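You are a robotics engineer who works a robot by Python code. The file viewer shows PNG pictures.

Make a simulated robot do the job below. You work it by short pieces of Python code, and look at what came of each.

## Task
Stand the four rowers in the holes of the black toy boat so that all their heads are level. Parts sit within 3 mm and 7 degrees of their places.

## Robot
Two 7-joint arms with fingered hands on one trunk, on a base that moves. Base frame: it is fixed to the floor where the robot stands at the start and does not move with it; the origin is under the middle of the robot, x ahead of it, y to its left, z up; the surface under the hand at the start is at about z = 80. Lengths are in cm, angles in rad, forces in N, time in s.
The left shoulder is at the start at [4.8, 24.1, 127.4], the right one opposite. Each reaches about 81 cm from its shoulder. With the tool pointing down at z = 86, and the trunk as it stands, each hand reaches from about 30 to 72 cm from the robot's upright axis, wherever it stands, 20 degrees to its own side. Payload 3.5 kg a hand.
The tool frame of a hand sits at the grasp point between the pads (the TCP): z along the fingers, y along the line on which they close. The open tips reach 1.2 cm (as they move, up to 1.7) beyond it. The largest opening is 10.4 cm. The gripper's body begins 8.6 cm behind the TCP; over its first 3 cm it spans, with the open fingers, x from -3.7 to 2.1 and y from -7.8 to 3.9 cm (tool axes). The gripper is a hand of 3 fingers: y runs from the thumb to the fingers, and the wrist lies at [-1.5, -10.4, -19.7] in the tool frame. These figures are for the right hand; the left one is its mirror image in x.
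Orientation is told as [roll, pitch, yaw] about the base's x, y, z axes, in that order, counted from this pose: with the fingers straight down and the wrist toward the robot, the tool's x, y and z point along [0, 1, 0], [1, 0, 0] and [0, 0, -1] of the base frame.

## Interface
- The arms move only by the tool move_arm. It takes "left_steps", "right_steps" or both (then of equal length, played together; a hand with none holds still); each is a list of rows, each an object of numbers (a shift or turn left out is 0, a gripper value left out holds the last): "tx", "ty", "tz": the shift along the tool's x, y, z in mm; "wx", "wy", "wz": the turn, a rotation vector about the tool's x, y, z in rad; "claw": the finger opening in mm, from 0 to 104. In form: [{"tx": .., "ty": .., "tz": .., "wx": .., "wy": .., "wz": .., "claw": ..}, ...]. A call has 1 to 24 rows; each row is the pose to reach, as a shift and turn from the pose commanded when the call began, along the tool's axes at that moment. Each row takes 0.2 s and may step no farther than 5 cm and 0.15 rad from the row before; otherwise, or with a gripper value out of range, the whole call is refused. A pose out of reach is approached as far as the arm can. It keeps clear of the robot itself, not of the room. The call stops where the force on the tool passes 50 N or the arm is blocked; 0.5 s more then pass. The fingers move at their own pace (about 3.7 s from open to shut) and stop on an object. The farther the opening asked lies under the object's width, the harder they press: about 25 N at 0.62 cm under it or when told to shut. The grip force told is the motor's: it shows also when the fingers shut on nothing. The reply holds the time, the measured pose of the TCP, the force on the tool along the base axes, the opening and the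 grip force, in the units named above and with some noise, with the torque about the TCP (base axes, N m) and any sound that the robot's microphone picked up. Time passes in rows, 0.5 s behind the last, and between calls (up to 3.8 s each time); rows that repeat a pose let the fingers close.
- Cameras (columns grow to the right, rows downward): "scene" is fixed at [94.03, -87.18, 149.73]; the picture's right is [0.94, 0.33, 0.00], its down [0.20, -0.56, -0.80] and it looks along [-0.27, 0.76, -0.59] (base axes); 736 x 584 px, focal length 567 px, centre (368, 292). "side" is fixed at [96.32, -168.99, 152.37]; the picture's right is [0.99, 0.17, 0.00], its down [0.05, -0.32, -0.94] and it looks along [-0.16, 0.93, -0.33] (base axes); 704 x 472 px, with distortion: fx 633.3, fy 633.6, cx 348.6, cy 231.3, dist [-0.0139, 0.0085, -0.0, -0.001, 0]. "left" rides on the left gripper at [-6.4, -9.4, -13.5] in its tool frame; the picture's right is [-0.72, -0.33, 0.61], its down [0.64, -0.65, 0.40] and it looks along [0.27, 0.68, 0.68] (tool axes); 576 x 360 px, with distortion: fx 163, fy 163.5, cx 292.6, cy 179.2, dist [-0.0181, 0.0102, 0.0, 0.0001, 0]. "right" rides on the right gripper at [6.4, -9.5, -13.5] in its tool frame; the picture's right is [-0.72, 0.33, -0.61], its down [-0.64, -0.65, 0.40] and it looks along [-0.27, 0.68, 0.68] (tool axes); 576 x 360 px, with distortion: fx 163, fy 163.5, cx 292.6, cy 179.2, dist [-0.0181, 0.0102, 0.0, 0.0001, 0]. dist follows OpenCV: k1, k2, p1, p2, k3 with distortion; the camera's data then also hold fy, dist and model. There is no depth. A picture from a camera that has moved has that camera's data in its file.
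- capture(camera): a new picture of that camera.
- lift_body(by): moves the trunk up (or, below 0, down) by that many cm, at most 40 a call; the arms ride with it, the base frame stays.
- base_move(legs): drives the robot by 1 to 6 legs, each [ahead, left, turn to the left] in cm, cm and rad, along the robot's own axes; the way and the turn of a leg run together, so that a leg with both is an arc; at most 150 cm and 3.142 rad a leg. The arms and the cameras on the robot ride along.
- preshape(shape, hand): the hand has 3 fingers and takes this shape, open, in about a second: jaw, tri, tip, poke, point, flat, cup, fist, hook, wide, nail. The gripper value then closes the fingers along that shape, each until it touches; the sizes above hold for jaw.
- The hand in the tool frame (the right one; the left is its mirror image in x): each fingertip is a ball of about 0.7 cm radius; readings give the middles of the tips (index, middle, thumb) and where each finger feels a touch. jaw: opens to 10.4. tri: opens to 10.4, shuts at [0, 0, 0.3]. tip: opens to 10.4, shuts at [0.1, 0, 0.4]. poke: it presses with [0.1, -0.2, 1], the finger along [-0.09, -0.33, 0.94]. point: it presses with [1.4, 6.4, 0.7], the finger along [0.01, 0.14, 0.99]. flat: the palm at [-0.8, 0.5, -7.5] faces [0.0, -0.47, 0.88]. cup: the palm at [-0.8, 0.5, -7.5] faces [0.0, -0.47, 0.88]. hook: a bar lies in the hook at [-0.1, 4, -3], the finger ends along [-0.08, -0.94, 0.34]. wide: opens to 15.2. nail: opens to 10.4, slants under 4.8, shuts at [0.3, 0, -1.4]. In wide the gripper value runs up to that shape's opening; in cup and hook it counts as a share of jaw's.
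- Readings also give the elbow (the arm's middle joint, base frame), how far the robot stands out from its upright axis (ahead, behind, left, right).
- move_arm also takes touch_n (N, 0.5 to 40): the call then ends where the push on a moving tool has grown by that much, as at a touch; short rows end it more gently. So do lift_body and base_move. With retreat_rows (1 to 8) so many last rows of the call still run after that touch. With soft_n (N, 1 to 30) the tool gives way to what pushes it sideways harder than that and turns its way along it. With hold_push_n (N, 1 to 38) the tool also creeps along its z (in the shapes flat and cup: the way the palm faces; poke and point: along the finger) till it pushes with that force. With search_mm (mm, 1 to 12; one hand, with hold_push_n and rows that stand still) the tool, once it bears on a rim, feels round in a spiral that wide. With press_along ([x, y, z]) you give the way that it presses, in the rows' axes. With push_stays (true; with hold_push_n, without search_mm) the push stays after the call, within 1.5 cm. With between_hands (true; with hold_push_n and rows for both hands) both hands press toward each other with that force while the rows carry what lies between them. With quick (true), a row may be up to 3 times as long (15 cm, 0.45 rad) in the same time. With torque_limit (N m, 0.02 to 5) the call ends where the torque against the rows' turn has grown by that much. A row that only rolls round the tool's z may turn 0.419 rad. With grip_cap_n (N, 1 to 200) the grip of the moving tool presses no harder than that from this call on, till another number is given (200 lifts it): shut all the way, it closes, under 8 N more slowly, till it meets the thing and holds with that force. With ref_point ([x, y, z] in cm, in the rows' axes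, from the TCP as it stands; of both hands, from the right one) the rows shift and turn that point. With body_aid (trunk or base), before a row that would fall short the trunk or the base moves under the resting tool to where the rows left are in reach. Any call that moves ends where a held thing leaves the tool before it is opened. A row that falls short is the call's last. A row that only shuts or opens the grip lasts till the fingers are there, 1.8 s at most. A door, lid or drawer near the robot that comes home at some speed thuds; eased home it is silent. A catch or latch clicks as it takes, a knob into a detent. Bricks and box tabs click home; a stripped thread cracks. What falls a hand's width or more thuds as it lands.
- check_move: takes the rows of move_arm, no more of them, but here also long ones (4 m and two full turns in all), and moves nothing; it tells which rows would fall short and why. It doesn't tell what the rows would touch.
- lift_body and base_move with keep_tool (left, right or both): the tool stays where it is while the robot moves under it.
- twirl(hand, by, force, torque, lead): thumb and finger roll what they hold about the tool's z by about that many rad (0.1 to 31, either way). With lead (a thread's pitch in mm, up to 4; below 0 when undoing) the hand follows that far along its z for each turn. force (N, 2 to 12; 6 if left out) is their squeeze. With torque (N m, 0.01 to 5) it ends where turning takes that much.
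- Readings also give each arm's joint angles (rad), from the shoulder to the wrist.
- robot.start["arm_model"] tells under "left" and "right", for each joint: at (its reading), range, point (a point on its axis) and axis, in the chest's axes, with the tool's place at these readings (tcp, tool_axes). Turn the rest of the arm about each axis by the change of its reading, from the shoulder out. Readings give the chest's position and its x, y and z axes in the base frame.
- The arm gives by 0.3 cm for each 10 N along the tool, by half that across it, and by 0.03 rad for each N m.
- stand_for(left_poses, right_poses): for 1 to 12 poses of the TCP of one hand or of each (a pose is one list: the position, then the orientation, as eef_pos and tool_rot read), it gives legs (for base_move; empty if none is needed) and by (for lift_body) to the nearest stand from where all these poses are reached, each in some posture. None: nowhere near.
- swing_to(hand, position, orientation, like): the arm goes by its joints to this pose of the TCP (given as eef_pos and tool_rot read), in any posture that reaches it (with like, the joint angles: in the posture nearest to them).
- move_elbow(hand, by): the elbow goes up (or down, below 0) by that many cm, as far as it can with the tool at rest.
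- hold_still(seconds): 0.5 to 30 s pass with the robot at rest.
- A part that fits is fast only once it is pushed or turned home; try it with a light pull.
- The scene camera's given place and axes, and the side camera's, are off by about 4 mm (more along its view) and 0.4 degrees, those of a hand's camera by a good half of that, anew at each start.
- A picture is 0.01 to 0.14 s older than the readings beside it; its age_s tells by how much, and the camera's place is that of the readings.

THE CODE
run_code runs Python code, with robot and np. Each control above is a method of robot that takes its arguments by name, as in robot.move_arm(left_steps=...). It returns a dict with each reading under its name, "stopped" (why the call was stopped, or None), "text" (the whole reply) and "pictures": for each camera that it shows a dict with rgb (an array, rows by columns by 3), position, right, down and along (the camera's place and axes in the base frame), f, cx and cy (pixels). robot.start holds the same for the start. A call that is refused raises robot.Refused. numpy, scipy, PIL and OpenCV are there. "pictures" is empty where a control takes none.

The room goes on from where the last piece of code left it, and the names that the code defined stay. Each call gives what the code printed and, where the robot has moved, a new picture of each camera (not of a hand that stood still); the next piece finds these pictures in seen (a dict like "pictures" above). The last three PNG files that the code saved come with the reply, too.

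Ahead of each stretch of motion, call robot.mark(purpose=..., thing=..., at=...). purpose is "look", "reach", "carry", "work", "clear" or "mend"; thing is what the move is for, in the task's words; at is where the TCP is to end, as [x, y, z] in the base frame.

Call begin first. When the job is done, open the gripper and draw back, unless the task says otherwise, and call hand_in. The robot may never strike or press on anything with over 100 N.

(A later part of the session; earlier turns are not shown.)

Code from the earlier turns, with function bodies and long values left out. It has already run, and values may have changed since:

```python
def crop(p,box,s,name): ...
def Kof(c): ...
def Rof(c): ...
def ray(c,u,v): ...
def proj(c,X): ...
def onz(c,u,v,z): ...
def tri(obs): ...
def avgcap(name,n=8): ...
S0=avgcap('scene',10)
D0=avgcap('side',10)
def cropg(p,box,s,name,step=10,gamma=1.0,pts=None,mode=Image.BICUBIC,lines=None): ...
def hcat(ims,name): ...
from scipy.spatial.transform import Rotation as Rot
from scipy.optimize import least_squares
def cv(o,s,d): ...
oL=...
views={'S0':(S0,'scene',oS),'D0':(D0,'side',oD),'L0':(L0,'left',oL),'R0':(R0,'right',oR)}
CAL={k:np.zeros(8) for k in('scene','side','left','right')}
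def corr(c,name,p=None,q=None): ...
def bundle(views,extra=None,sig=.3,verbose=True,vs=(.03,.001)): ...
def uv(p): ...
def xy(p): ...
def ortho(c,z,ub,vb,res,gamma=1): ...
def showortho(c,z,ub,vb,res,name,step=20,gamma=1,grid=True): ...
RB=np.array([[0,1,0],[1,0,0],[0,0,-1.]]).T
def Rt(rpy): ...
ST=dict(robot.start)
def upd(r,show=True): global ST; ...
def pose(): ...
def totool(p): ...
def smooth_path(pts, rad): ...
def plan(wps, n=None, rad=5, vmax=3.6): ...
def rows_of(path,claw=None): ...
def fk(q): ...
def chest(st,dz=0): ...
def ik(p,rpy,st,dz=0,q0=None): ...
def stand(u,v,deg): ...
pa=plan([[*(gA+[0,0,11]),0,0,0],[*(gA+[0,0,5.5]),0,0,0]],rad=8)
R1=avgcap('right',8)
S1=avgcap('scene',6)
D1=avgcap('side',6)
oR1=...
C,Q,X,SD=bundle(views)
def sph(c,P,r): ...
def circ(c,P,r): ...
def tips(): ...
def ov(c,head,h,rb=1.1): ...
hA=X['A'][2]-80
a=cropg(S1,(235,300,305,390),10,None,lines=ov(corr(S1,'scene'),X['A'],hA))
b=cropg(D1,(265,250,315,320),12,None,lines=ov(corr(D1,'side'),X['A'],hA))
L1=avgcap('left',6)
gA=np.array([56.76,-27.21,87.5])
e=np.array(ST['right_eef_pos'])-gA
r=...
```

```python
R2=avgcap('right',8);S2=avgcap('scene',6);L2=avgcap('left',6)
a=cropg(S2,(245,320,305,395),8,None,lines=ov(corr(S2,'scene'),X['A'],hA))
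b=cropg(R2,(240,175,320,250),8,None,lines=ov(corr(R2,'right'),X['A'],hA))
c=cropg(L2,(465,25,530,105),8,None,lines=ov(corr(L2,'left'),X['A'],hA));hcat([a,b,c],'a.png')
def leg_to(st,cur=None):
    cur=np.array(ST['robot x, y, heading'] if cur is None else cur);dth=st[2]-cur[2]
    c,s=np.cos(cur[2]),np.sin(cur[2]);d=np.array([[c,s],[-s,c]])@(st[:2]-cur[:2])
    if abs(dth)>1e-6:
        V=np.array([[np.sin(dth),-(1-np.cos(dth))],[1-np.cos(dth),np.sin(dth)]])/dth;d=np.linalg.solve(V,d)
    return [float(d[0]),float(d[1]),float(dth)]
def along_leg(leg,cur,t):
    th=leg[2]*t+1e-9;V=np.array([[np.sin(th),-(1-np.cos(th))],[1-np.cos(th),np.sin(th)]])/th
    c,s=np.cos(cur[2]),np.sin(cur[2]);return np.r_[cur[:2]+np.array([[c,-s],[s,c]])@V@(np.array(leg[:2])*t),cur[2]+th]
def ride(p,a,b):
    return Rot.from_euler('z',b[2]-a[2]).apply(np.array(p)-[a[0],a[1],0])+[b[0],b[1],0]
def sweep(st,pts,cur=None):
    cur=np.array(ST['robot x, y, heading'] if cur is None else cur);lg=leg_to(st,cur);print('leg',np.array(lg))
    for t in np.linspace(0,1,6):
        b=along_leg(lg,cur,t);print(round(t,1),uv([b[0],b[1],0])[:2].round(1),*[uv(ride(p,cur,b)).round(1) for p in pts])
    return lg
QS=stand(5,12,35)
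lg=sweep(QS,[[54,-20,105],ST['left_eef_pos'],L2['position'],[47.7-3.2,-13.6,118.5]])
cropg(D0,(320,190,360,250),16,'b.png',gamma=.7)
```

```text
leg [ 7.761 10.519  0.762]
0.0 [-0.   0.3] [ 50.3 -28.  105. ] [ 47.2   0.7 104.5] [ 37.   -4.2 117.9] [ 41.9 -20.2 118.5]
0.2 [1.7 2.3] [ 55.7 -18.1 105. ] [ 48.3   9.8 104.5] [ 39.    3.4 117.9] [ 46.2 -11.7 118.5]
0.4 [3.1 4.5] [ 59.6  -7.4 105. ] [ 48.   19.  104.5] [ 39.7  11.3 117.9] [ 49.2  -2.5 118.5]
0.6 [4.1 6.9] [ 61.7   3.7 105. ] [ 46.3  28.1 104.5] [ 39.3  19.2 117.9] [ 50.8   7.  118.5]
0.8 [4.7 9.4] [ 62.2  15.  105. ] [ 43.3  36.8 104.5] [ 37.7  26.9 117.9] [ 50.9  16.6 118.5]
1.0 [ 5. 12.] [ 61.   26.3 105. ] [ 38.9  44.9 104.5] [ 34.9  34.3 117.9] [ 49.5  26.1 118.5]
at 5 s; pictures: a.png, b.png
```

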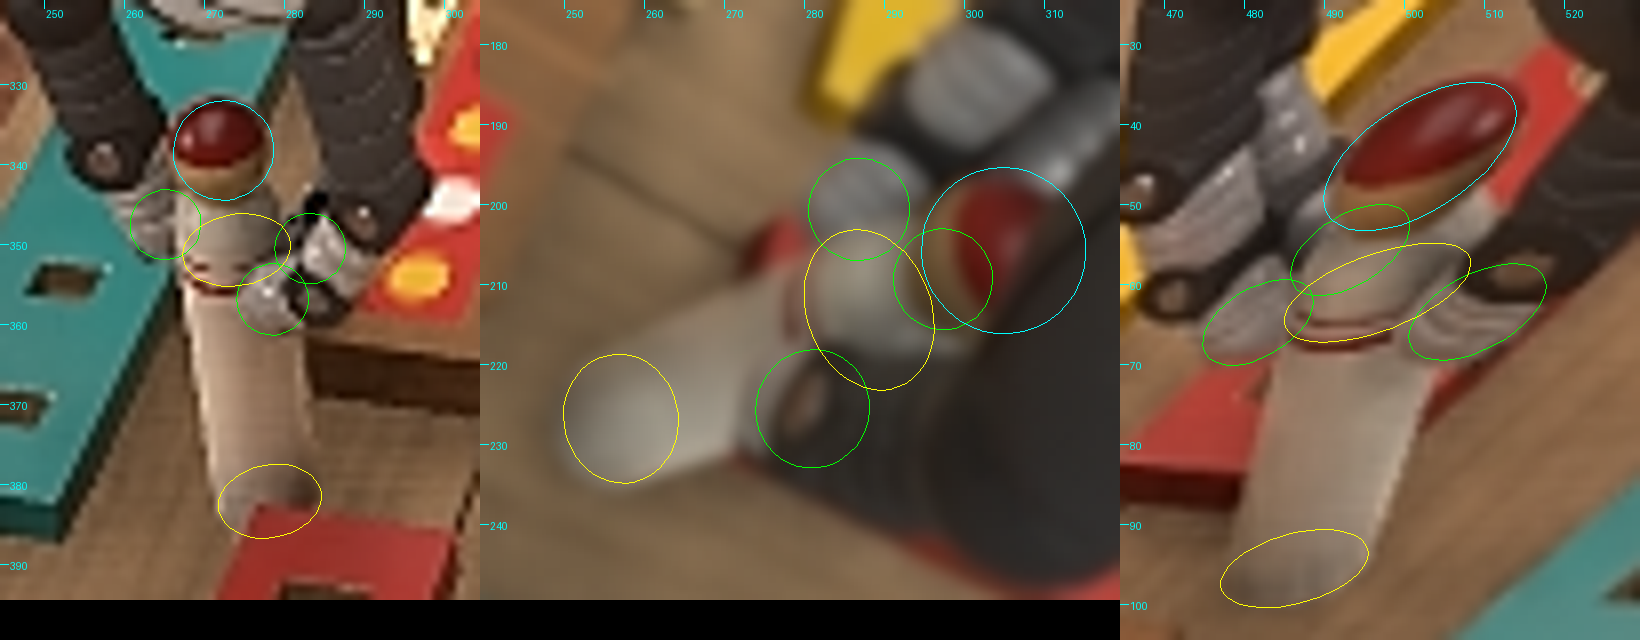

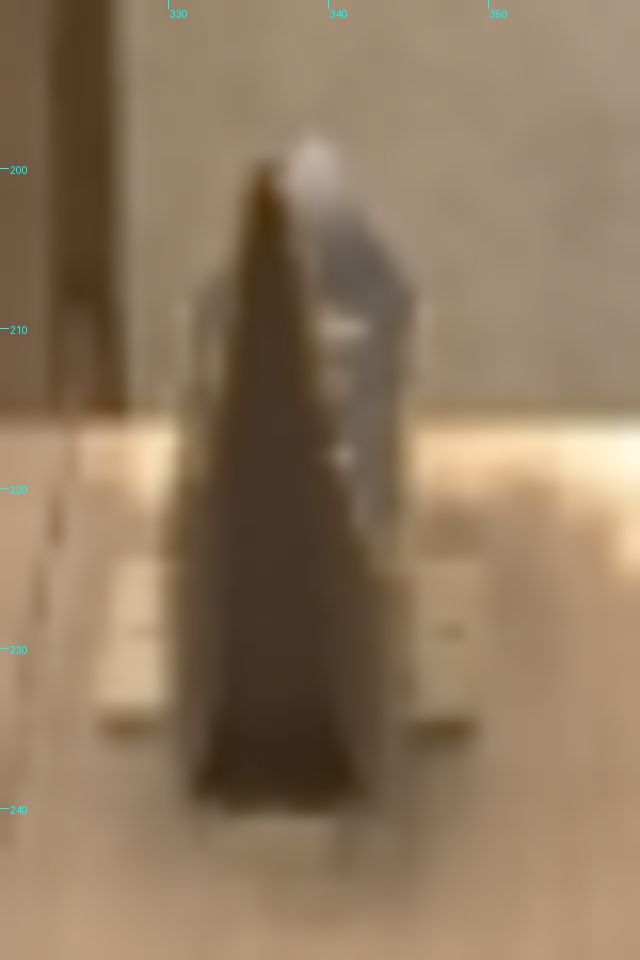

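```python
GRASP={'A':dict(foot=87.51-80)}
up=np.array([52.8,-19,106.8])
robot.mark(purpose='carry',thing='tallest rower',at=[float(v) for v in ride(up,ST['robot x, y, heading'],QS)])
r=upd(robot.move_arm(right_steps=rows_of(plan([[56.8,-27.34,96,0,0,0],[*up,0,0,0]],rad=5))))
if not r['stopped'] and ST['right_finger_gap']>1.2:
    r=upd(robot.base_move(legs=[leg_to(QS)]))
    R3=avgcap('right',12);S3=avgcap('scene',8);L3=avgcap('left',10);D3=avgcap('side',6)
    print(QS,ST['left_eef_pos'])
```

```text
stopped: None | t 7.6
{'right_eef_pos': [52.93, -19.12, 106.9], 'right_tool_rot': [-0.002, 0.0, 0.0], 'right_wrist_force': [0.0, 0.6, -0.9], 'right_torque': [0.01, 0.01, 0.03], 'right_finger_gap': 1.27, 'right_finger_force': 7.0, 'right_fingertips': [[0.61, 0.9, 0.34], [-1.28, 1.47, 0.46], [0.16, -1.35, 0.18]], 'right_joint angles': [0.958, 0.56, -0.675, 1.929, 0.588, -1.726, 0.761], 'right_elbow': [26.76, -38.47, 111.94], 'robot x, y, heading': [-0.08, 0.27, 0.002], 'chest position': [2.79, 0.06, 127.61]} uv [ 49.387 -26.983 106.9  ]
{'right_touch': [[-0.01, 0.54, 0.39], [-1.06, 0.98, 0.46], [-0.17, -0.92, 0.26]], "right joints allow a turn about the tool's z of": [2.618, -2.443]}
stopped: None | t 10.3
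{'right_eef_pos': [54.82, 34.81, 106.92], 'right_tool_rot': [0.001, 0.001, 0.751], 'right_wrist_force': [0.1, -0.1, 0.1], 'right_torque': [0.0, 0.0, -0.03], 'right_finger_gap': 1.34, 'right_finger_force': 4.9, 'right_fingertips': [[0.61, 1.1, 0.32], [-1.11, 1.39, 0.43], [-0.02, -1.62, 0.37]], 'right_joint angles': [0.958, 0.56, -0.675, 1.929, 0.585, -1.73, 0.768], 'right_elbow': [49.12, 2.7, 112.41], 'robot x, y, heading': [2.89, 12.08, 0.753], 'chest position': [5.43, 14.38, 127.62]} uv [ 59.495  26.025 106.92 ]
{'right_touch': [None, [-1.12, 0.93, 0.42], [-0.23, -1.01, 0.28]]}
[ 3.108 12.623  0.764] [31.72, 50.07, 104.44]
at 10 s; pictures: scene, right, left, side
```

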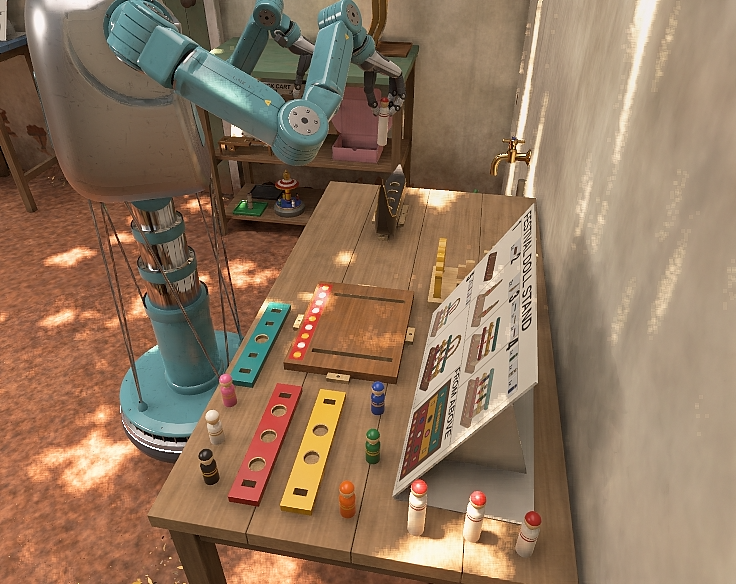

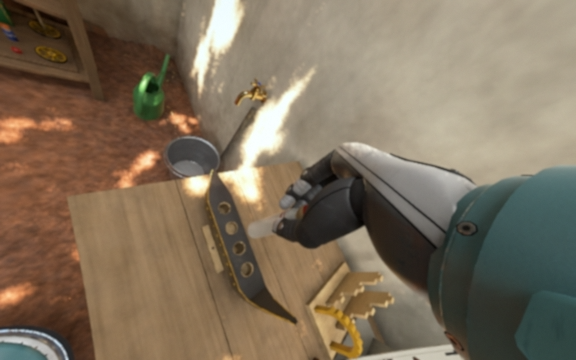

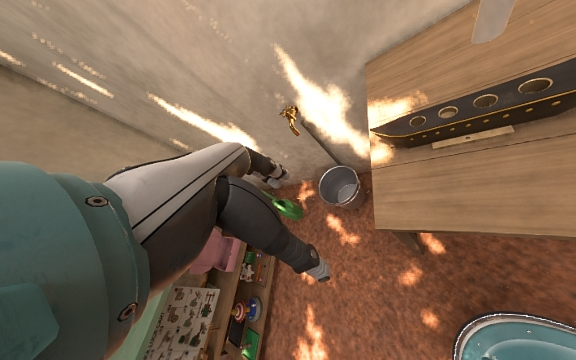

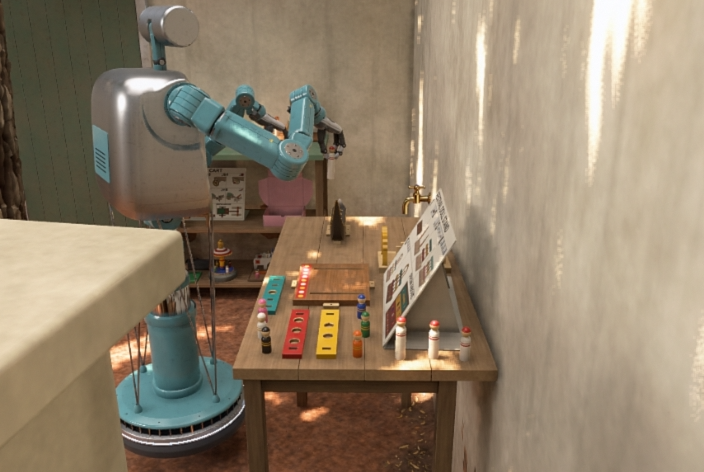

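```python
cropg(R3,(195,170,325,300),10,'a.png',gamma=.8)
cropg(L3,(395,0,576,160),8,'b.png',gamma=.8)
a=cropg(S3,(355,70,415,155),10,None);b=cropg(D3,(310,120,355,190),12,None);hcat([a,b],'c.png')
```

```text
at 10 s; pictures: a.png, b.png, c.png
```

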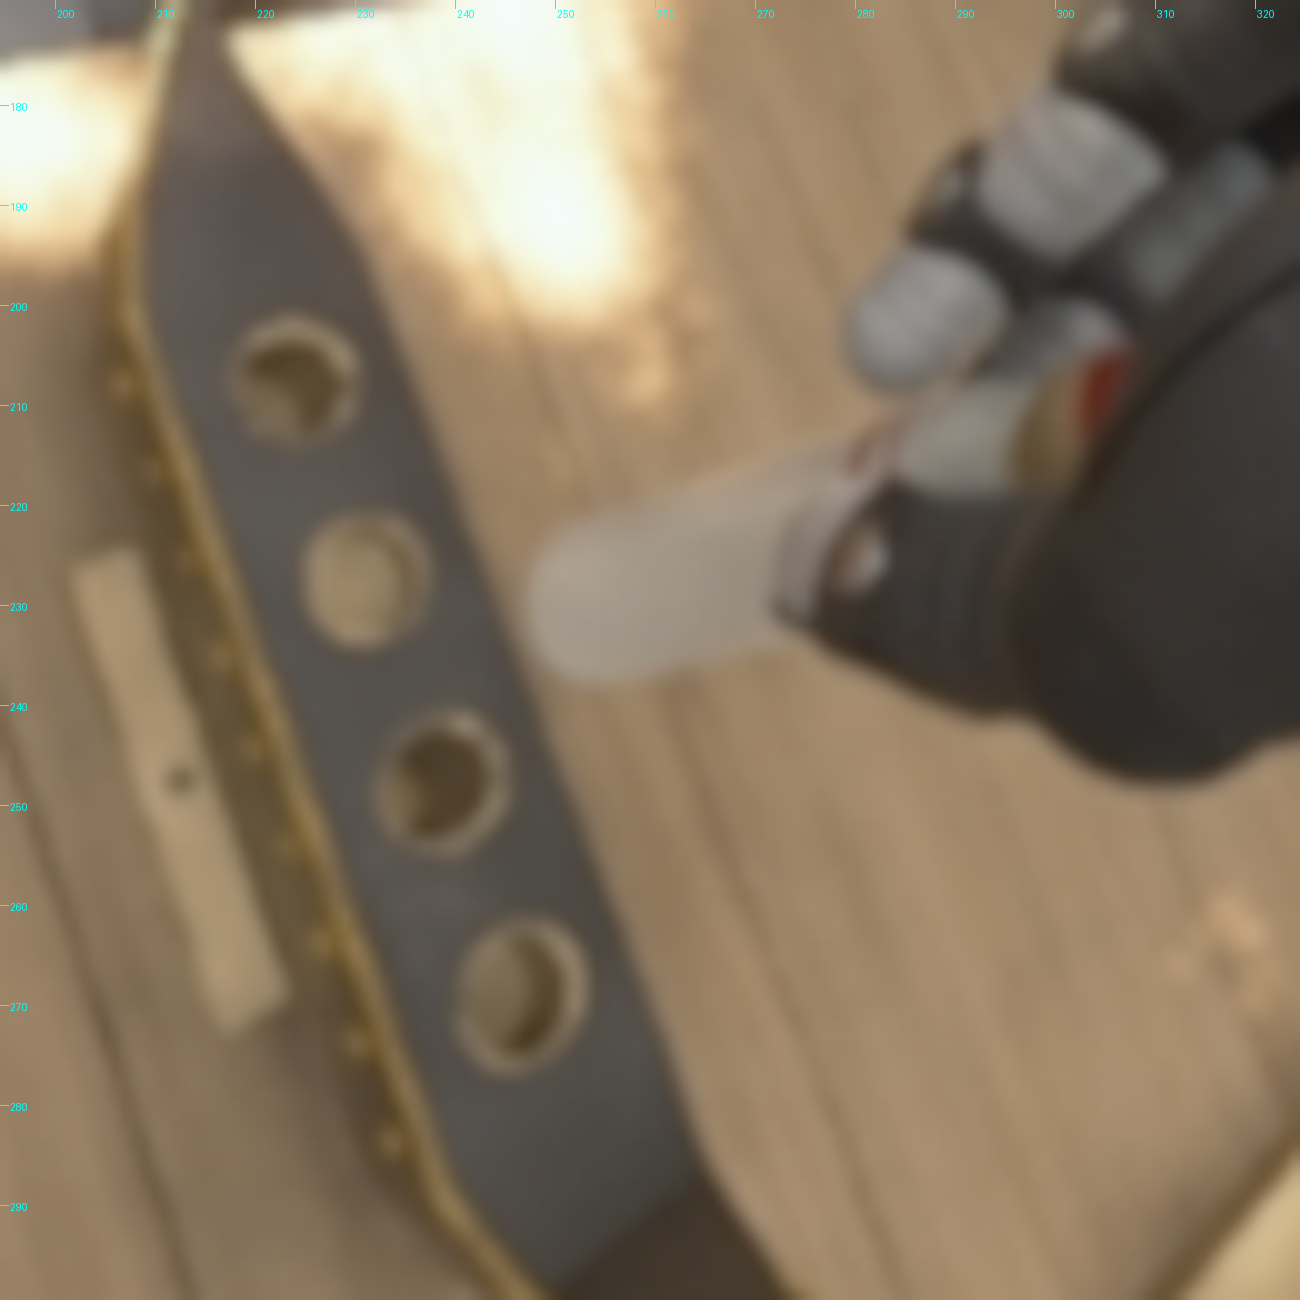

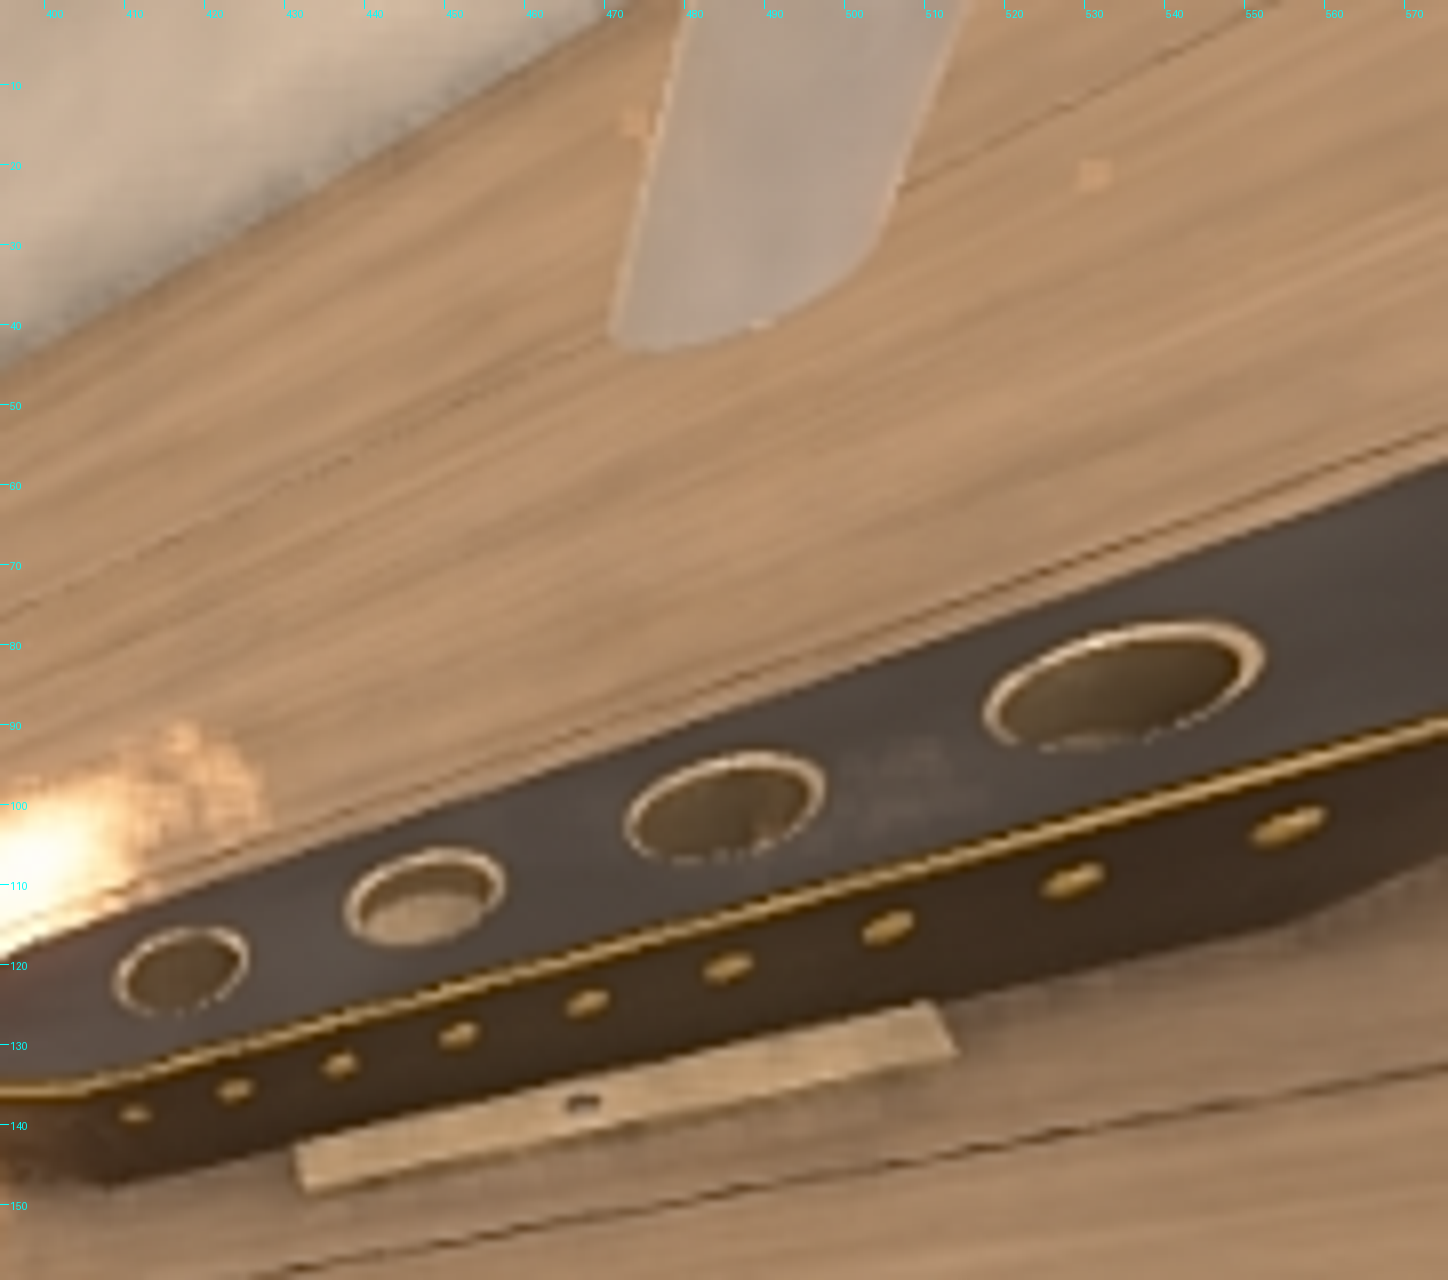

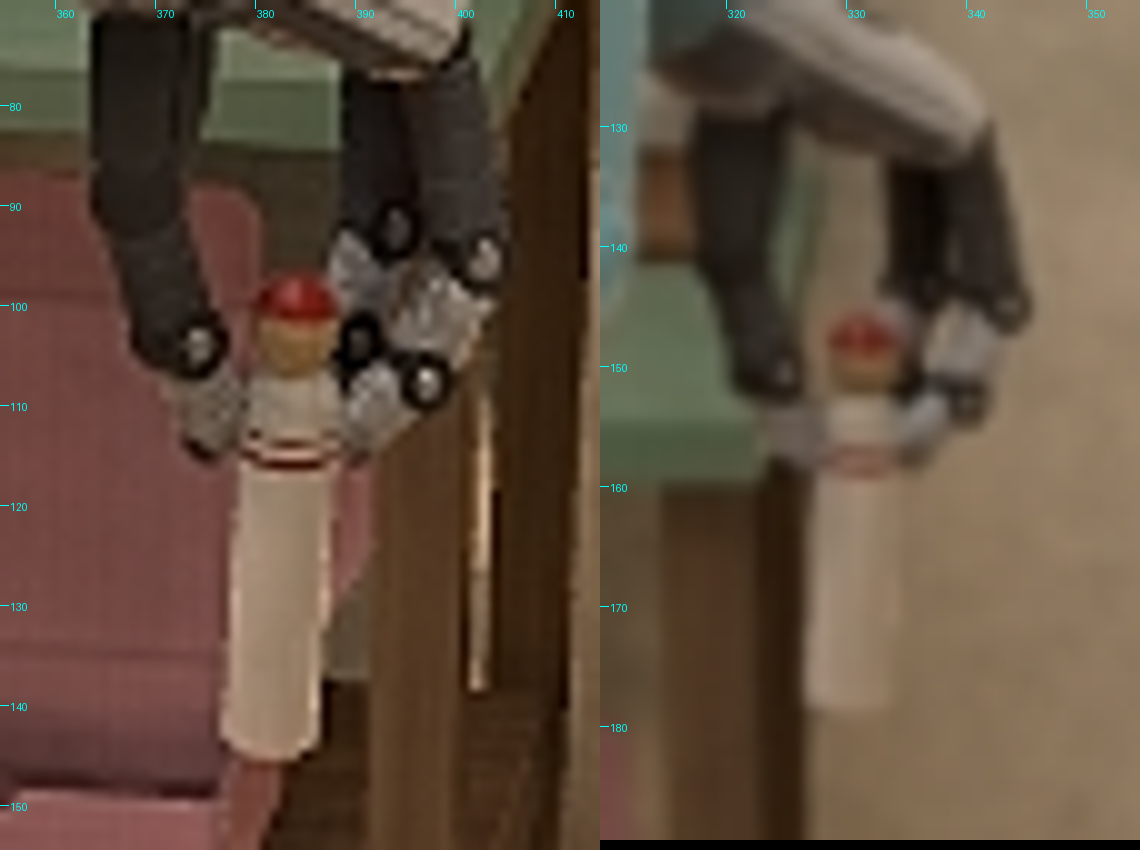

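```python
oL3=cv((395,0),8,dict(g1=(135,1114),g2=(233,1090),g3=(340,1064),g4=(458,1034),g5=(587,1002),g6=(728,967),g7=(888,927),g8=(1073,880),g9=(1289,826),bs=(583,1103),H4=(180,972),H3=(423,897),H2=(721,808),H1=(1118,687)))
oR3=cv((195,170),10,dict(g1=(123,383),g4=(221,656),g5=(254,748),g7=(322,942),g8=(357,1042),g9=(393,1142),bs=(179,780),H4=(294,381),H3=(366,580),H2=(442,784),H1=(521,996)))
oL.update(cv((200,220),12,dict(g1=(516,770),g2=(567,715),g3=(621,661),g4=(675,607),g5=(730,551),g6=(785,494),g7=(840,437),bs=(824,585))))
views['L3']=(L3,'left',oL3);views['R3']=(R3,'right',oR3)
C,Q,X,SD=bundle(views,extra=lambda X:[(X[k][2]-81.2)/.1 for k in('t1','t4','r2','y1')]+[(X[k][2]-X['H1'][2])/.02 for k in('H2','H3','H4')]);CAL.update(C)
for k in C: print(k,C[k])
print(Q)
for k in ['A','B','C','D','H1','H2','H3','H4','bs']: print(k,X[k],uv(X[k]),SD[k])
R3c=corr(R3,'right',q=Q['R3']);L3c=corr(L3,'left',q=Q['L3']);S3c=corr(S3,'scene');D3c=corr(D3,'side')
zd=X['H2'][2]
hcat([showortho(c,zd,(58,66),(17,36),.0125,None,step=1,gamma=.8,grid=False) for c in(R3c,)],'a.png')
hcat([showortho(c,zd,(58,66),(17,36),.0125,None,step=1,gamma=.8,grid=False) for c in(L3c,)],'b.png')
print(uv(R3c['position']),uv(L3c['position']))
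t=tri([(corr(S0,'scene'),381.3,179),(corr(D0,'side'),336,199.5),(R3c,297.5,322)]);print('stern',uv(t[0]),t[1])
```

```text
S0 rms 0.1 []
D0 rms 0.11 []
L0 rms 0.12 []
R0 rms 0.08 []
R1 rms 0.07 []
L3 rms 0.07 []
R3 rms 0.12 []
scene [ 0.12  -0.149 -0.864  0.001 -0.001  0.    -0.264 -0.232]
side [ 0.007 -0.018  0.137  0.001  0.004 -0.003 -0.229 -0.257]
left [ 0.351 -0.065 -0.14   0.002  0.001  0.    -0.443 -0.219]
right [-0.005  0.008  0.077  0.001 -0.     0.    -0.323 -0.424]
{'L0': array([-0.015, -0.027,  0.001, -0.   , -0.001, -0.   ]), 'R0': array([-0.001,  0.003,  0.003,  0.   ,  0.   , -0.   ]), 'R1': array([ 0.005,  0.02 , -0.003, -0.001,  0.   , -0.   ]), 'L3': array([-0.003,  0.022, -0.004,  0.   ,  0.001,  0.   ]), 'R3': array([ 0.013, -0.018, -0.001,  0.001, -0.001,  0.   ])}
A [ 56.9   -27.645  89.913] [ 52.008 -36.014  89.913] [0.136 0.116 0.066]
B [ 86.33  -45.792  88.832] [ 78.32  -58.445  88.832] [0.154 0.19  0.158]
C [ 93.485 -44.21   87.816] [ 85.633 -57.974  87.816] [0.161 0.205 0.177]
D [100.34  -43.987  86.608] [ 92.442 -58.802  86.608] [0.171 0.217 0.194]
H1 [58.197 28.419 85.506] [61.856 19.194 85.506] [0.159 0.112 0.121]
H2 [57.521 32.787 85.509] [61.855 23.614 85.509] [0.154 0.115 0.121]
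H3 [56.871 37.098 85.505] [61.872 27.973 85.505] [0.154 0.119 0.122]
H4 [56.162 41.454 85.504] [61.836 32.386 85.504] [0.155 0.127 0.123]
bs [54.013 34.417 80.757] [58.637 25.761 80.757] [0.16  0.117 0.165]
[ 47.999  26.332 120.321] [ 34.982  33.686 117.763]
stern [61.812 11.157 96.254] [array([0.1, 2.3]), array([-0.3, -1.6]), array([-0.3, -0.6])]
at 10 s; pictures: a.png, b.png
```

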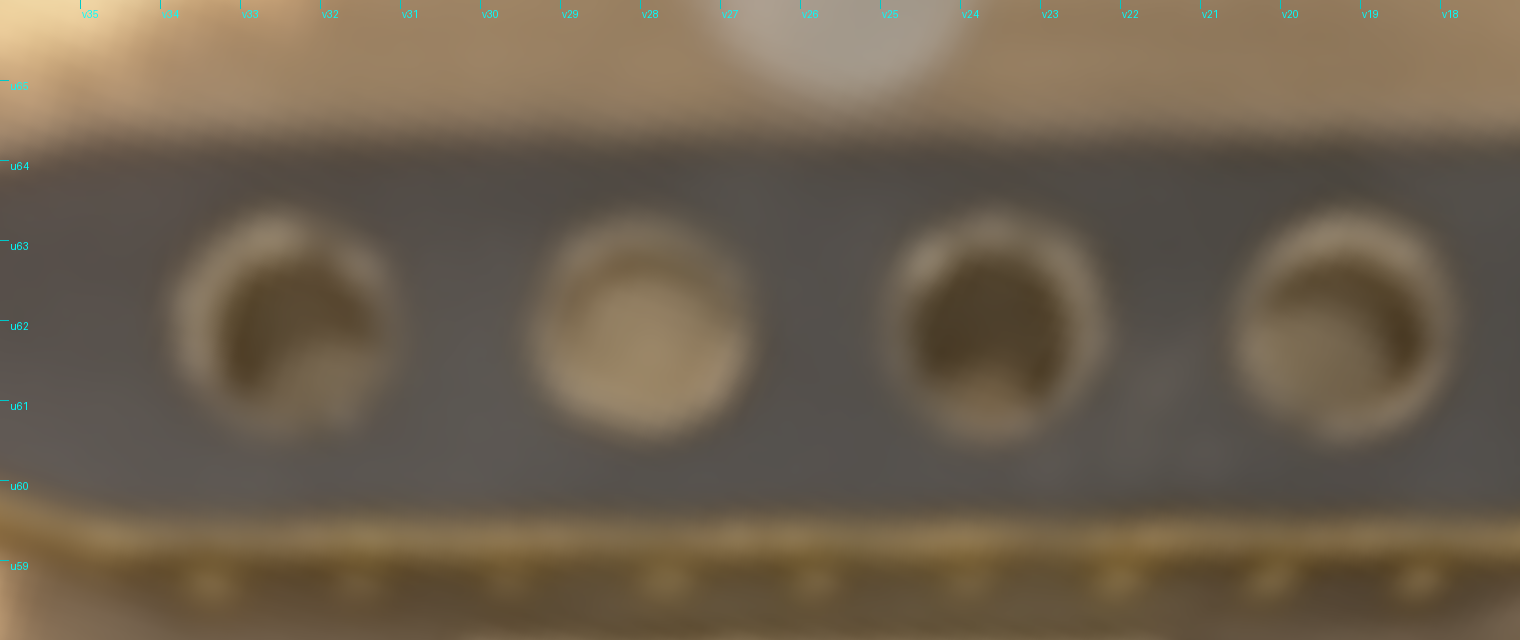

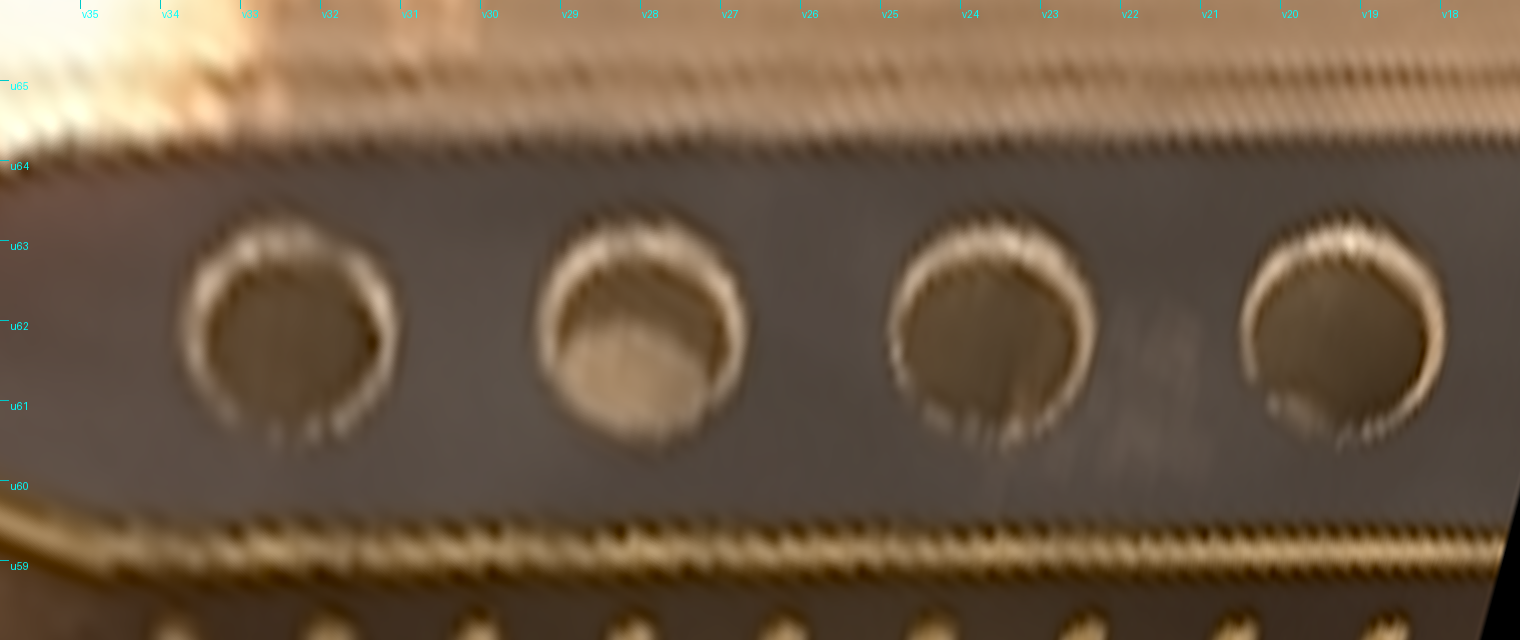

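```python
from scipy.ndimage import map_coordinates, gaussian_filter
HL=dict(A=9.92,B=8.82,C=7.76,D=6.62)
def contour(c,F,d,L,top,head=False,rb=1.1):
    d=d/np.linalg.norm(d);o=c['position']-F;e=o-(o@d)*d;D_=np.linalg.norm(e);e/=D_;n=np.cross(d,e)
    ca=rb/D_;sa=np.sqrt(1-ca*ca);P=[];T=[]
    for sg in(1,-1):
        for h in np.linspace(.5,top[0 if sg==1 else 1],10):
            P.append(F+h*d+rb*(ca*e+sg*sa*n));T.append(d)
    for a in np.linspace(-1.1,1.1,9):
        P.append(F+.08*d+rb*(np.cos(a)*e+np.sin(a)*n));T.append(-np.sin(a)*e+np.cos(a)*n)
    if head:
        H=F+L*d;w=H-c['position'];w/=np.linalg.norm(w);up_=d-(d@w)*w;up_/=np.linalg.norm(up_);s=np.cross(w,up_)
        for a in np.linspace(-1.6,1.6,9):
            P.append(H+1.05*(np.cos(a)*up_+np.sin(a)*s));T.append(-np.sin(a)*up_+np.cos(a)*s)
    P=np.array(P);q=proj(c,P);t=proj(c,P+.01*np.array(T))-q;t/=np.linalg.norm(t,axis=1)[:,None]
    return q,np.stack([-t[:,1],t[:,0]],1)
def edges(c,q,n,w):
    a=c['rgbf'];s=np.arange(-w,w+.01,.1);pts=q[:,None]+s[None,:,None]*n[:,None]
    pr=np.stack([map_coordinates(gaussian_filter(a[...,k],.6),[pts[...,1],pts[...,0]],order=3,mode='nearest') for k in range(3)],-1)
    g=np.linalg.norm(np.gradient(pr,.1,axis=1),axis=2);i=g.argmax(1)
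    ok=(i>0)&(i<len(s)-1)&(g.max(1)>4)&(q[:,0]>2)&(q[:,1]>2)&(q[:,0]<a.shape[1]-3)&(q[:,1]<a.shape[0]-3)
    return q+s[i][:,None]*n,ok
def fitrower(cams,F,d,L,name='a.png',ws=(3,2,1.5,1.5)):
    x=np.r_[F,d[0]/d[2],d[1]/d[2]];xi=x.copy()
    for w in ws:
        E=[]
        for c,top,hd in cams:
            q,n=contour(c,x[:3],np.r_[x[3:],1],L,top,hd);E.append((*edges(c,q,n,w),n))
        def f(x,sep=False):
            r=[]
            for (c,top,hd),(e,ok,n) in zip(cams,E):
                q,_=contour(c,x[:3],np.r_[x[3:],1],L,top,hd);r.append(((q-e)*n).sum(1)[ok])
            return r if sep else np.concatenate(r+[(x-xi)*[.1,.1,.5,1,1]])
        x=least_squares(f,x,loss='soft_l1',f_scale=.4).x
    print('fit rms',[(len(r),round(float(np.sqrt((r**2).mean())),2)) for r in f(x,True) if len(r)])
    F=x[:3];d=np.r_[x[3:],1];d/=np.linalg.norm(d);ims=[]
    for (c,top,hd),(e,ok,n) in zip(cams,E):
        q,_=contour(c,F,d,L,top,True);lo=np.floor(q.min(0)-8).astype(int);hi=np.ceil(q.max(0)+8).astype(int)
        s=int(max(2,min(700//(hi[1]-lo[1]),600//(hi[0]-lo[0]))))
        ims.append(cropg(c,(lo[0],lo[1],hi[0],hi[1]),s,None,gamma=.8,pts=e[ok],lines=[(q[:10],(255,0,255)),(q[10:20],(255,0,255)),(q[20:29],(255,0,255)),(sph(c,F+L*d,1.02),(0,255,255))]))
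    hcat(ims,name)
    p,R=pose();print('foot uv',uv(F),'dir uv',uv(d),'| tool foot',totool(F),'tool dir',d@R)
    return F,d
F0=tri([(R3c,255,229.8),(S3c,381.4,143.6),(L3c,488,33)])[0];H0=tri([(R3c,306,213),(S3c,384.2,102.2)])[0];print(totool(F0),totool(H0))
F,d=fitrower([(R3c,(4,4),False),(L3c,(5,5),False),(S3c,(6,6),True),(D3c,(6,6),True)],F0,H0-F0,HL['A'])
```

```text
[-0.174 -0.224  7.945] [-0.767 -0.053 -1.904]
fit rms [(27, 0.38), (19, 0.25), (37, 0.24), (35, 0.5)]
foot uv [59.35  25.854 98.895] dir uv [ 0.047 -0.054  0.997] | tool foot [-0.068 -0.208  8.025] tool dir [-0.07   0.008 -0.998]
at 10 s; pictures: a.png
```

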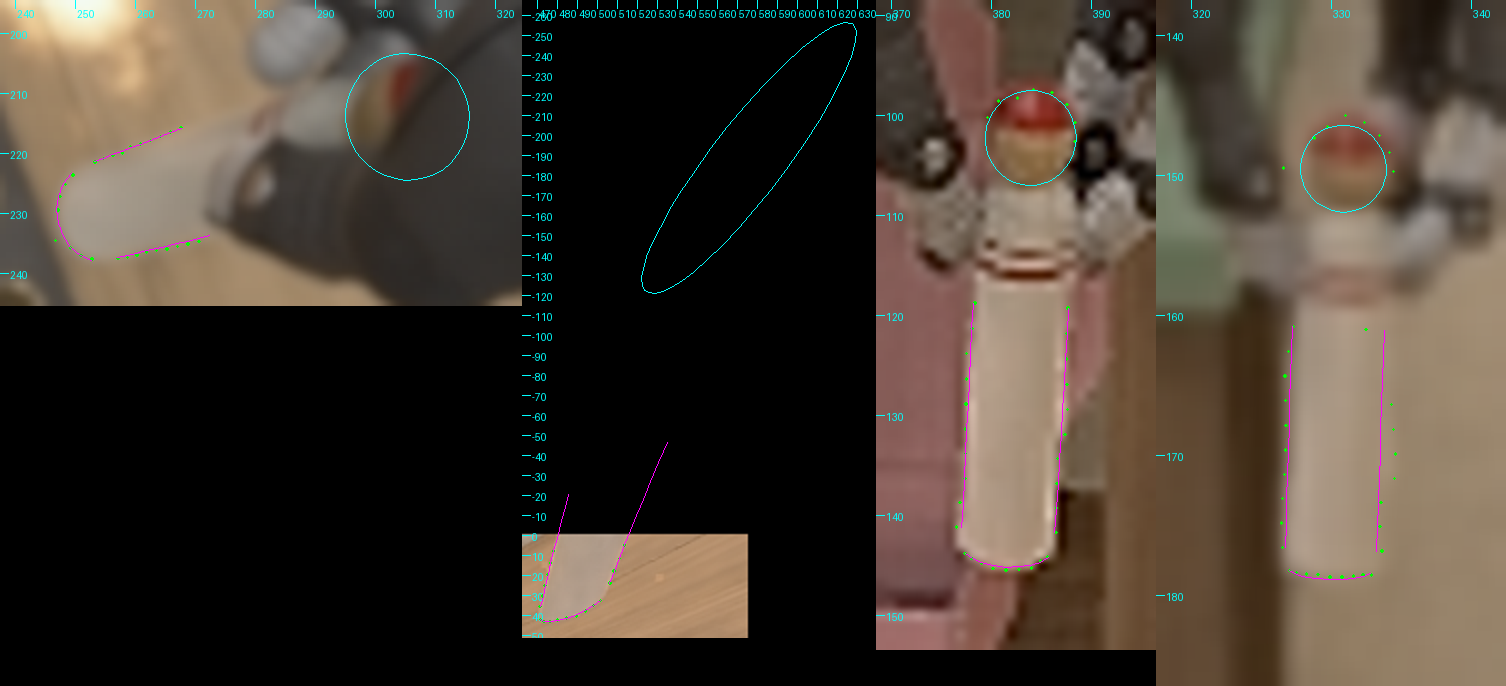

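```python
def rpy_of(R): return Rot.from_matrix(R@RB.T).as_euler('xyz')
def place_pose(Ft,dt,foot,yaw):
    R=Rt([0,0,yaw]);dw=R@dt;ax=np.cross(dw,[0,0,1.]);s=np.linalg.norm(ax)
    R=Rot.from_rotvec(ax/max(s,1e-9)*np.arcsin(s)).as_matrix()@R
    return np.r_[np.array(foot)-R@Ft,rpy_of(R)]
HOLE={k:X[k].copy() for k in('H1','H2','H3','H4')};DEPTH=dict(H1=2.3,H2=4.5,H3=1.2,H4=3.4)
def look(n=6):
    global Rn,Ln,Sn,Dn
    Rn=corr(avgcap('right',n),'right');Ln=corr(avgcap('left',n),'left');Sn=corr(avgcap('scene',n),'scene');Dn=corr(avgcap('side',3),'side')
Ft,dt=totool(F),d@pose()[1]
tg=place_pose(Ft,dt,HOLE['H2']+[0,0,.8],ST['right_tool_rot'][2]);print(tg)
robot.mark(purpose='carry',thing='tallest rower, to the deepest hole of the boat',at=[float(tg[0]),float(tg[1]),float(tg[2]-5.3)])
r=upd(robot.move_arm(right_steps=rows_of(plan([tg+[0,0,4,0,0,0],tg],n=7,rad=4))))
look()
p,R=pose()
F,d=fitrower([(Rn,(4,4),False),(Ln,(6,6),False),(Sn,(6,6),True)],p+R@Ft,R@dt,HL['A'])
def holeov(c): return [(circ(c,h,1.33),(0,255,0)) for h in HOLE.values()]
def holepics(h,name='b.png',r=35,s=10):
    ims=[]
    for c in(Rn,Ln):
        q=proj(c,HOLE[h]).astype(int);ims.append(cropg(c,(q[0]-r,q[1]-r,q[0]+r,q[1]+r),s,None,gamma=.8,lines=holeov(c)))
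    hcat(ims,name)
holepics('H2');print('foot-hole',uv(F-HOLE['H2']))
```

```text
[57.195 33.346 94.311 -0.07  -0.008  0.751]
stopped: None | t 11.9
{'right_eef_pos': [57.14, 33.54, 94.18], 'right_tool_rot': [-0.071, -0.007, 0.754], 'right_wrist_force': [0.3, -0.2, -1.0], 'right_torque': [-0.03, 0.02, 0.02], 'right_finger_gap': 1.35, 'right_finger_force': 4.2, 'right_fingertips': [[0.61, 1.1, 0.32], [-1.11, 1.39, 0.43], [-0.02, -1.62, 0.37]], 'right_joint angles': [0.731, 0.604, -0.763, 1.801, 0.386, -1.417, 0.742], 'right_elbow': [46.83, -1.01, 108.1], 'robot x, y, heading': [2.89, 12.09, 0.753], 'chest position': [5.42, 14.36, 127.62]} uv [61.594 24.416 94.18 ]
{'right_touch': [None, [-1.05, 0.88, 0.39], [-0.15, -1.01, 0.34]], "right joints allow a turn about the tool's z of": [1.047, -2.269]}
fit rms [(29, 0.46), (28, 0.61), (37, 0.41)]
foot uv [61.874 23.518 86.359] dir uv [ 0.015 -0.016  1.   ] | tool foot [-0.342 -0.33   7.863] tool dir [-0.093  0.011 -0.996]
foot-hole [ 0.019 -0.096  0.85 ]
at 12 s; pictures: scene, right, side, a.png, b.png
```

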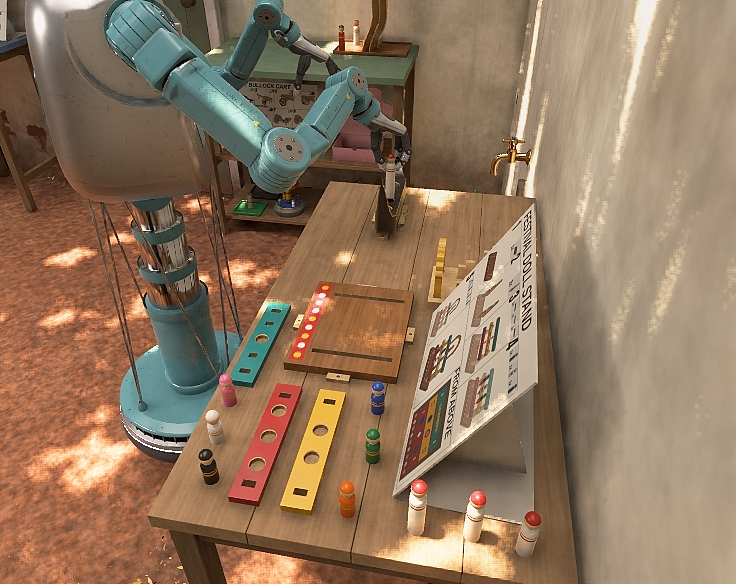

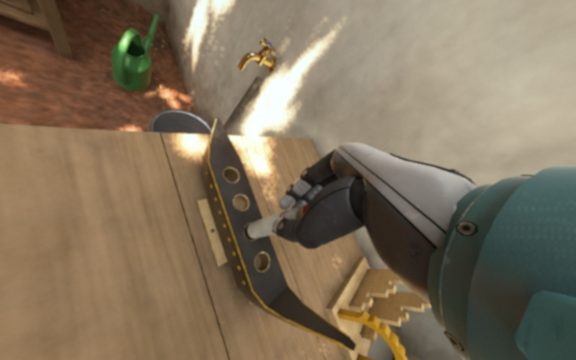

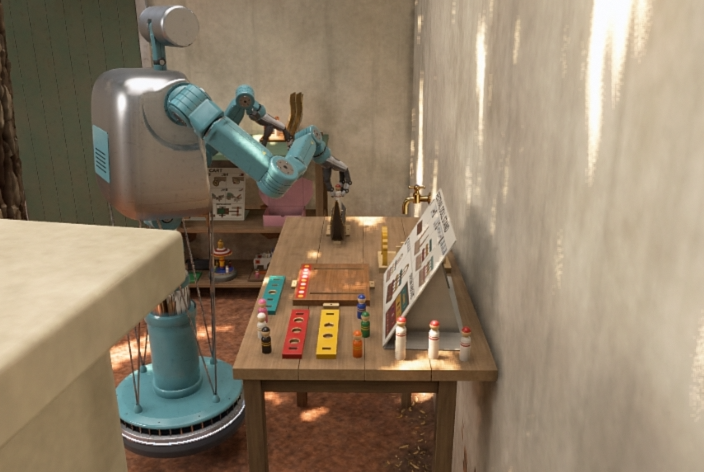

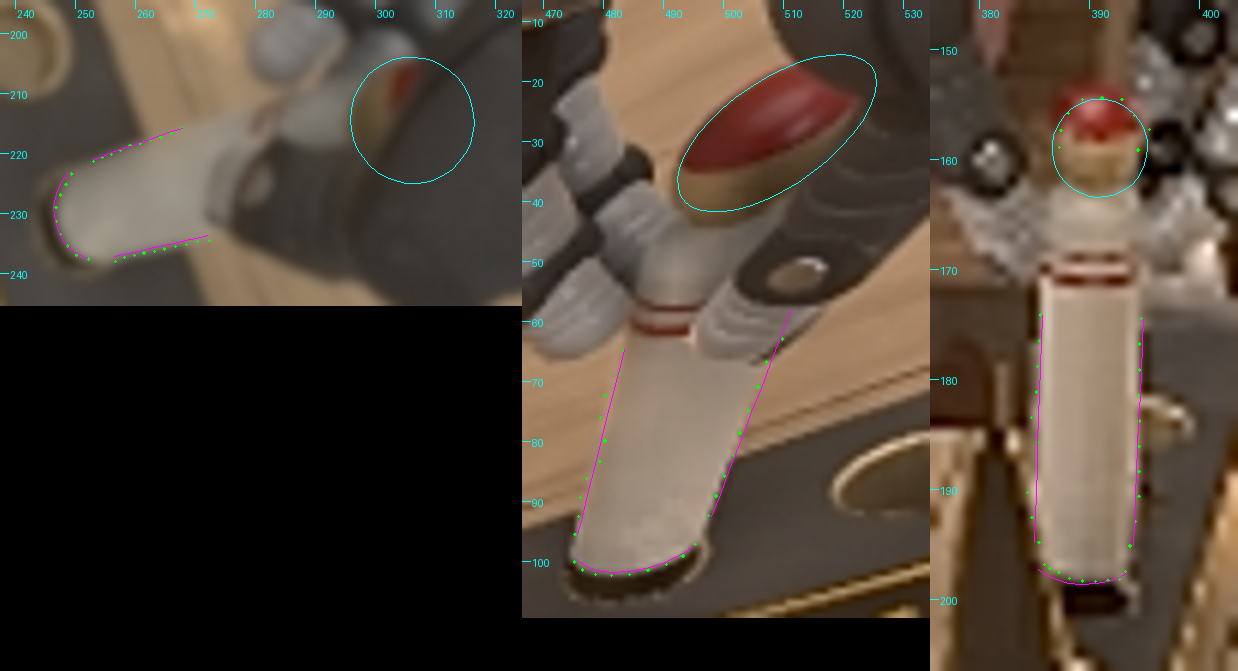

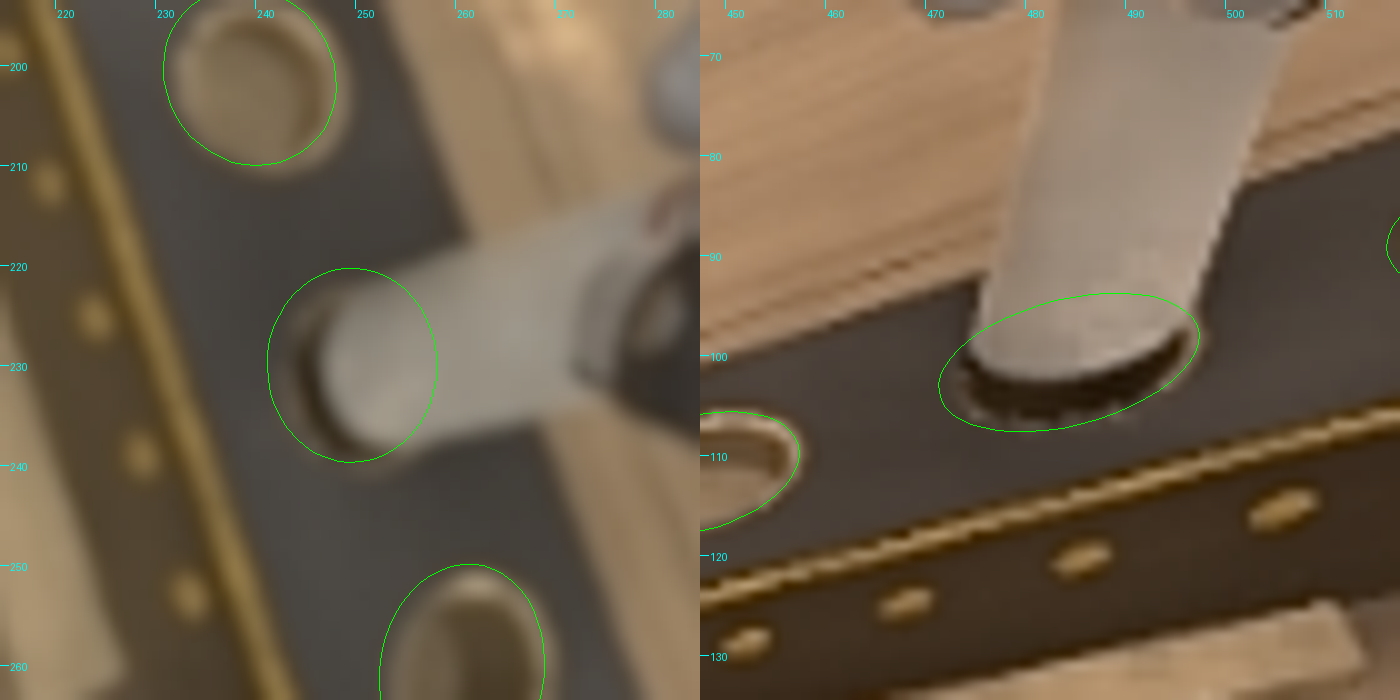

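```python
def samp(c,P,sig):
    q=proj(c,P);g=gaussian_filter(c['rgbf'][...,0],sig);return map_coordinates(g,[q[:,1],q[:,0]],order=3,mode='nearest')
def reloc(c,holes,ref=None,sg=(.3,1.0)):
    ref=R3c if ref is None else ref;out=[]
    g=np.array([(a,b,0) for a in np.arange(-1.9,1.91,.08) for b in np.arange(-1.9,1.91,.08) if 1.2<np.hypot(a,b)<1.9])
    for h in holes:
        P=HOLE[h]+g;t=samp(ref,P,sg[0]);t=(t-t.mean())/t.std()
        def f(x):
            s=samp(c,P+[x[0],x[1],0],sg[1]);return (s-s.mean())/s.std()-t
        s=least_squares(f,[0,0],diff_step=None,x_scale=.1);out.append([*s.x,0]);print(h,uv(out[-1]),round(float(np.sqrt((s.fun**2).mean())),2))
    c=dict(c);c['position']=c['position']-np.mean(out,0);return c
Rr=reloc(Rn,['H1','H3','H4']);Lr=reloc(Ln,['H1','H3','H4'],L3c,(.6,.6))
F,d=fitrower([(Rr,(4,4),False),(Lr,(5,5),False),(Sn,(6,6),True)],F,d,HL['A'])
print('foot-hole',uv(F-HOLE['H2']))
hcat([showortho(c,zd,(58,66),(17,36),.025,None,step=1,gamma=.8,grid=False) for c in(Rr,Lr)],'b.png')
print(uv(Rr['position']))
```

```text
H1 [ 0.072 -0.158  0.   ] 0.45
H3 [ 0.18  -0.152  0.   ] 0.37
H4 [ 0.134 -0.304  0.   ] 0.35
H1 [-0.01  -0.105  0.   ] 0.3
H3 [-0.019 -0.117  0.   ] 0.24
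H4 [-0.011 -0.089  0.   ] 0.27
fit rms [(28, 0.32), (29, 0.39), (37, 0.38)]
foot uv [61.81  23.687 86.34 ] dir uv [ 0.021 -0.019  1.   ] | tool foot [-0.166 -0.288  7.87 ] tool dir [-0.099  0.013 -0.995]
foot-hole [-0.045  0.073  0.831]
[ 49.516  25.276 107.164]
at 12 s; pictures: a.png, b.png
```

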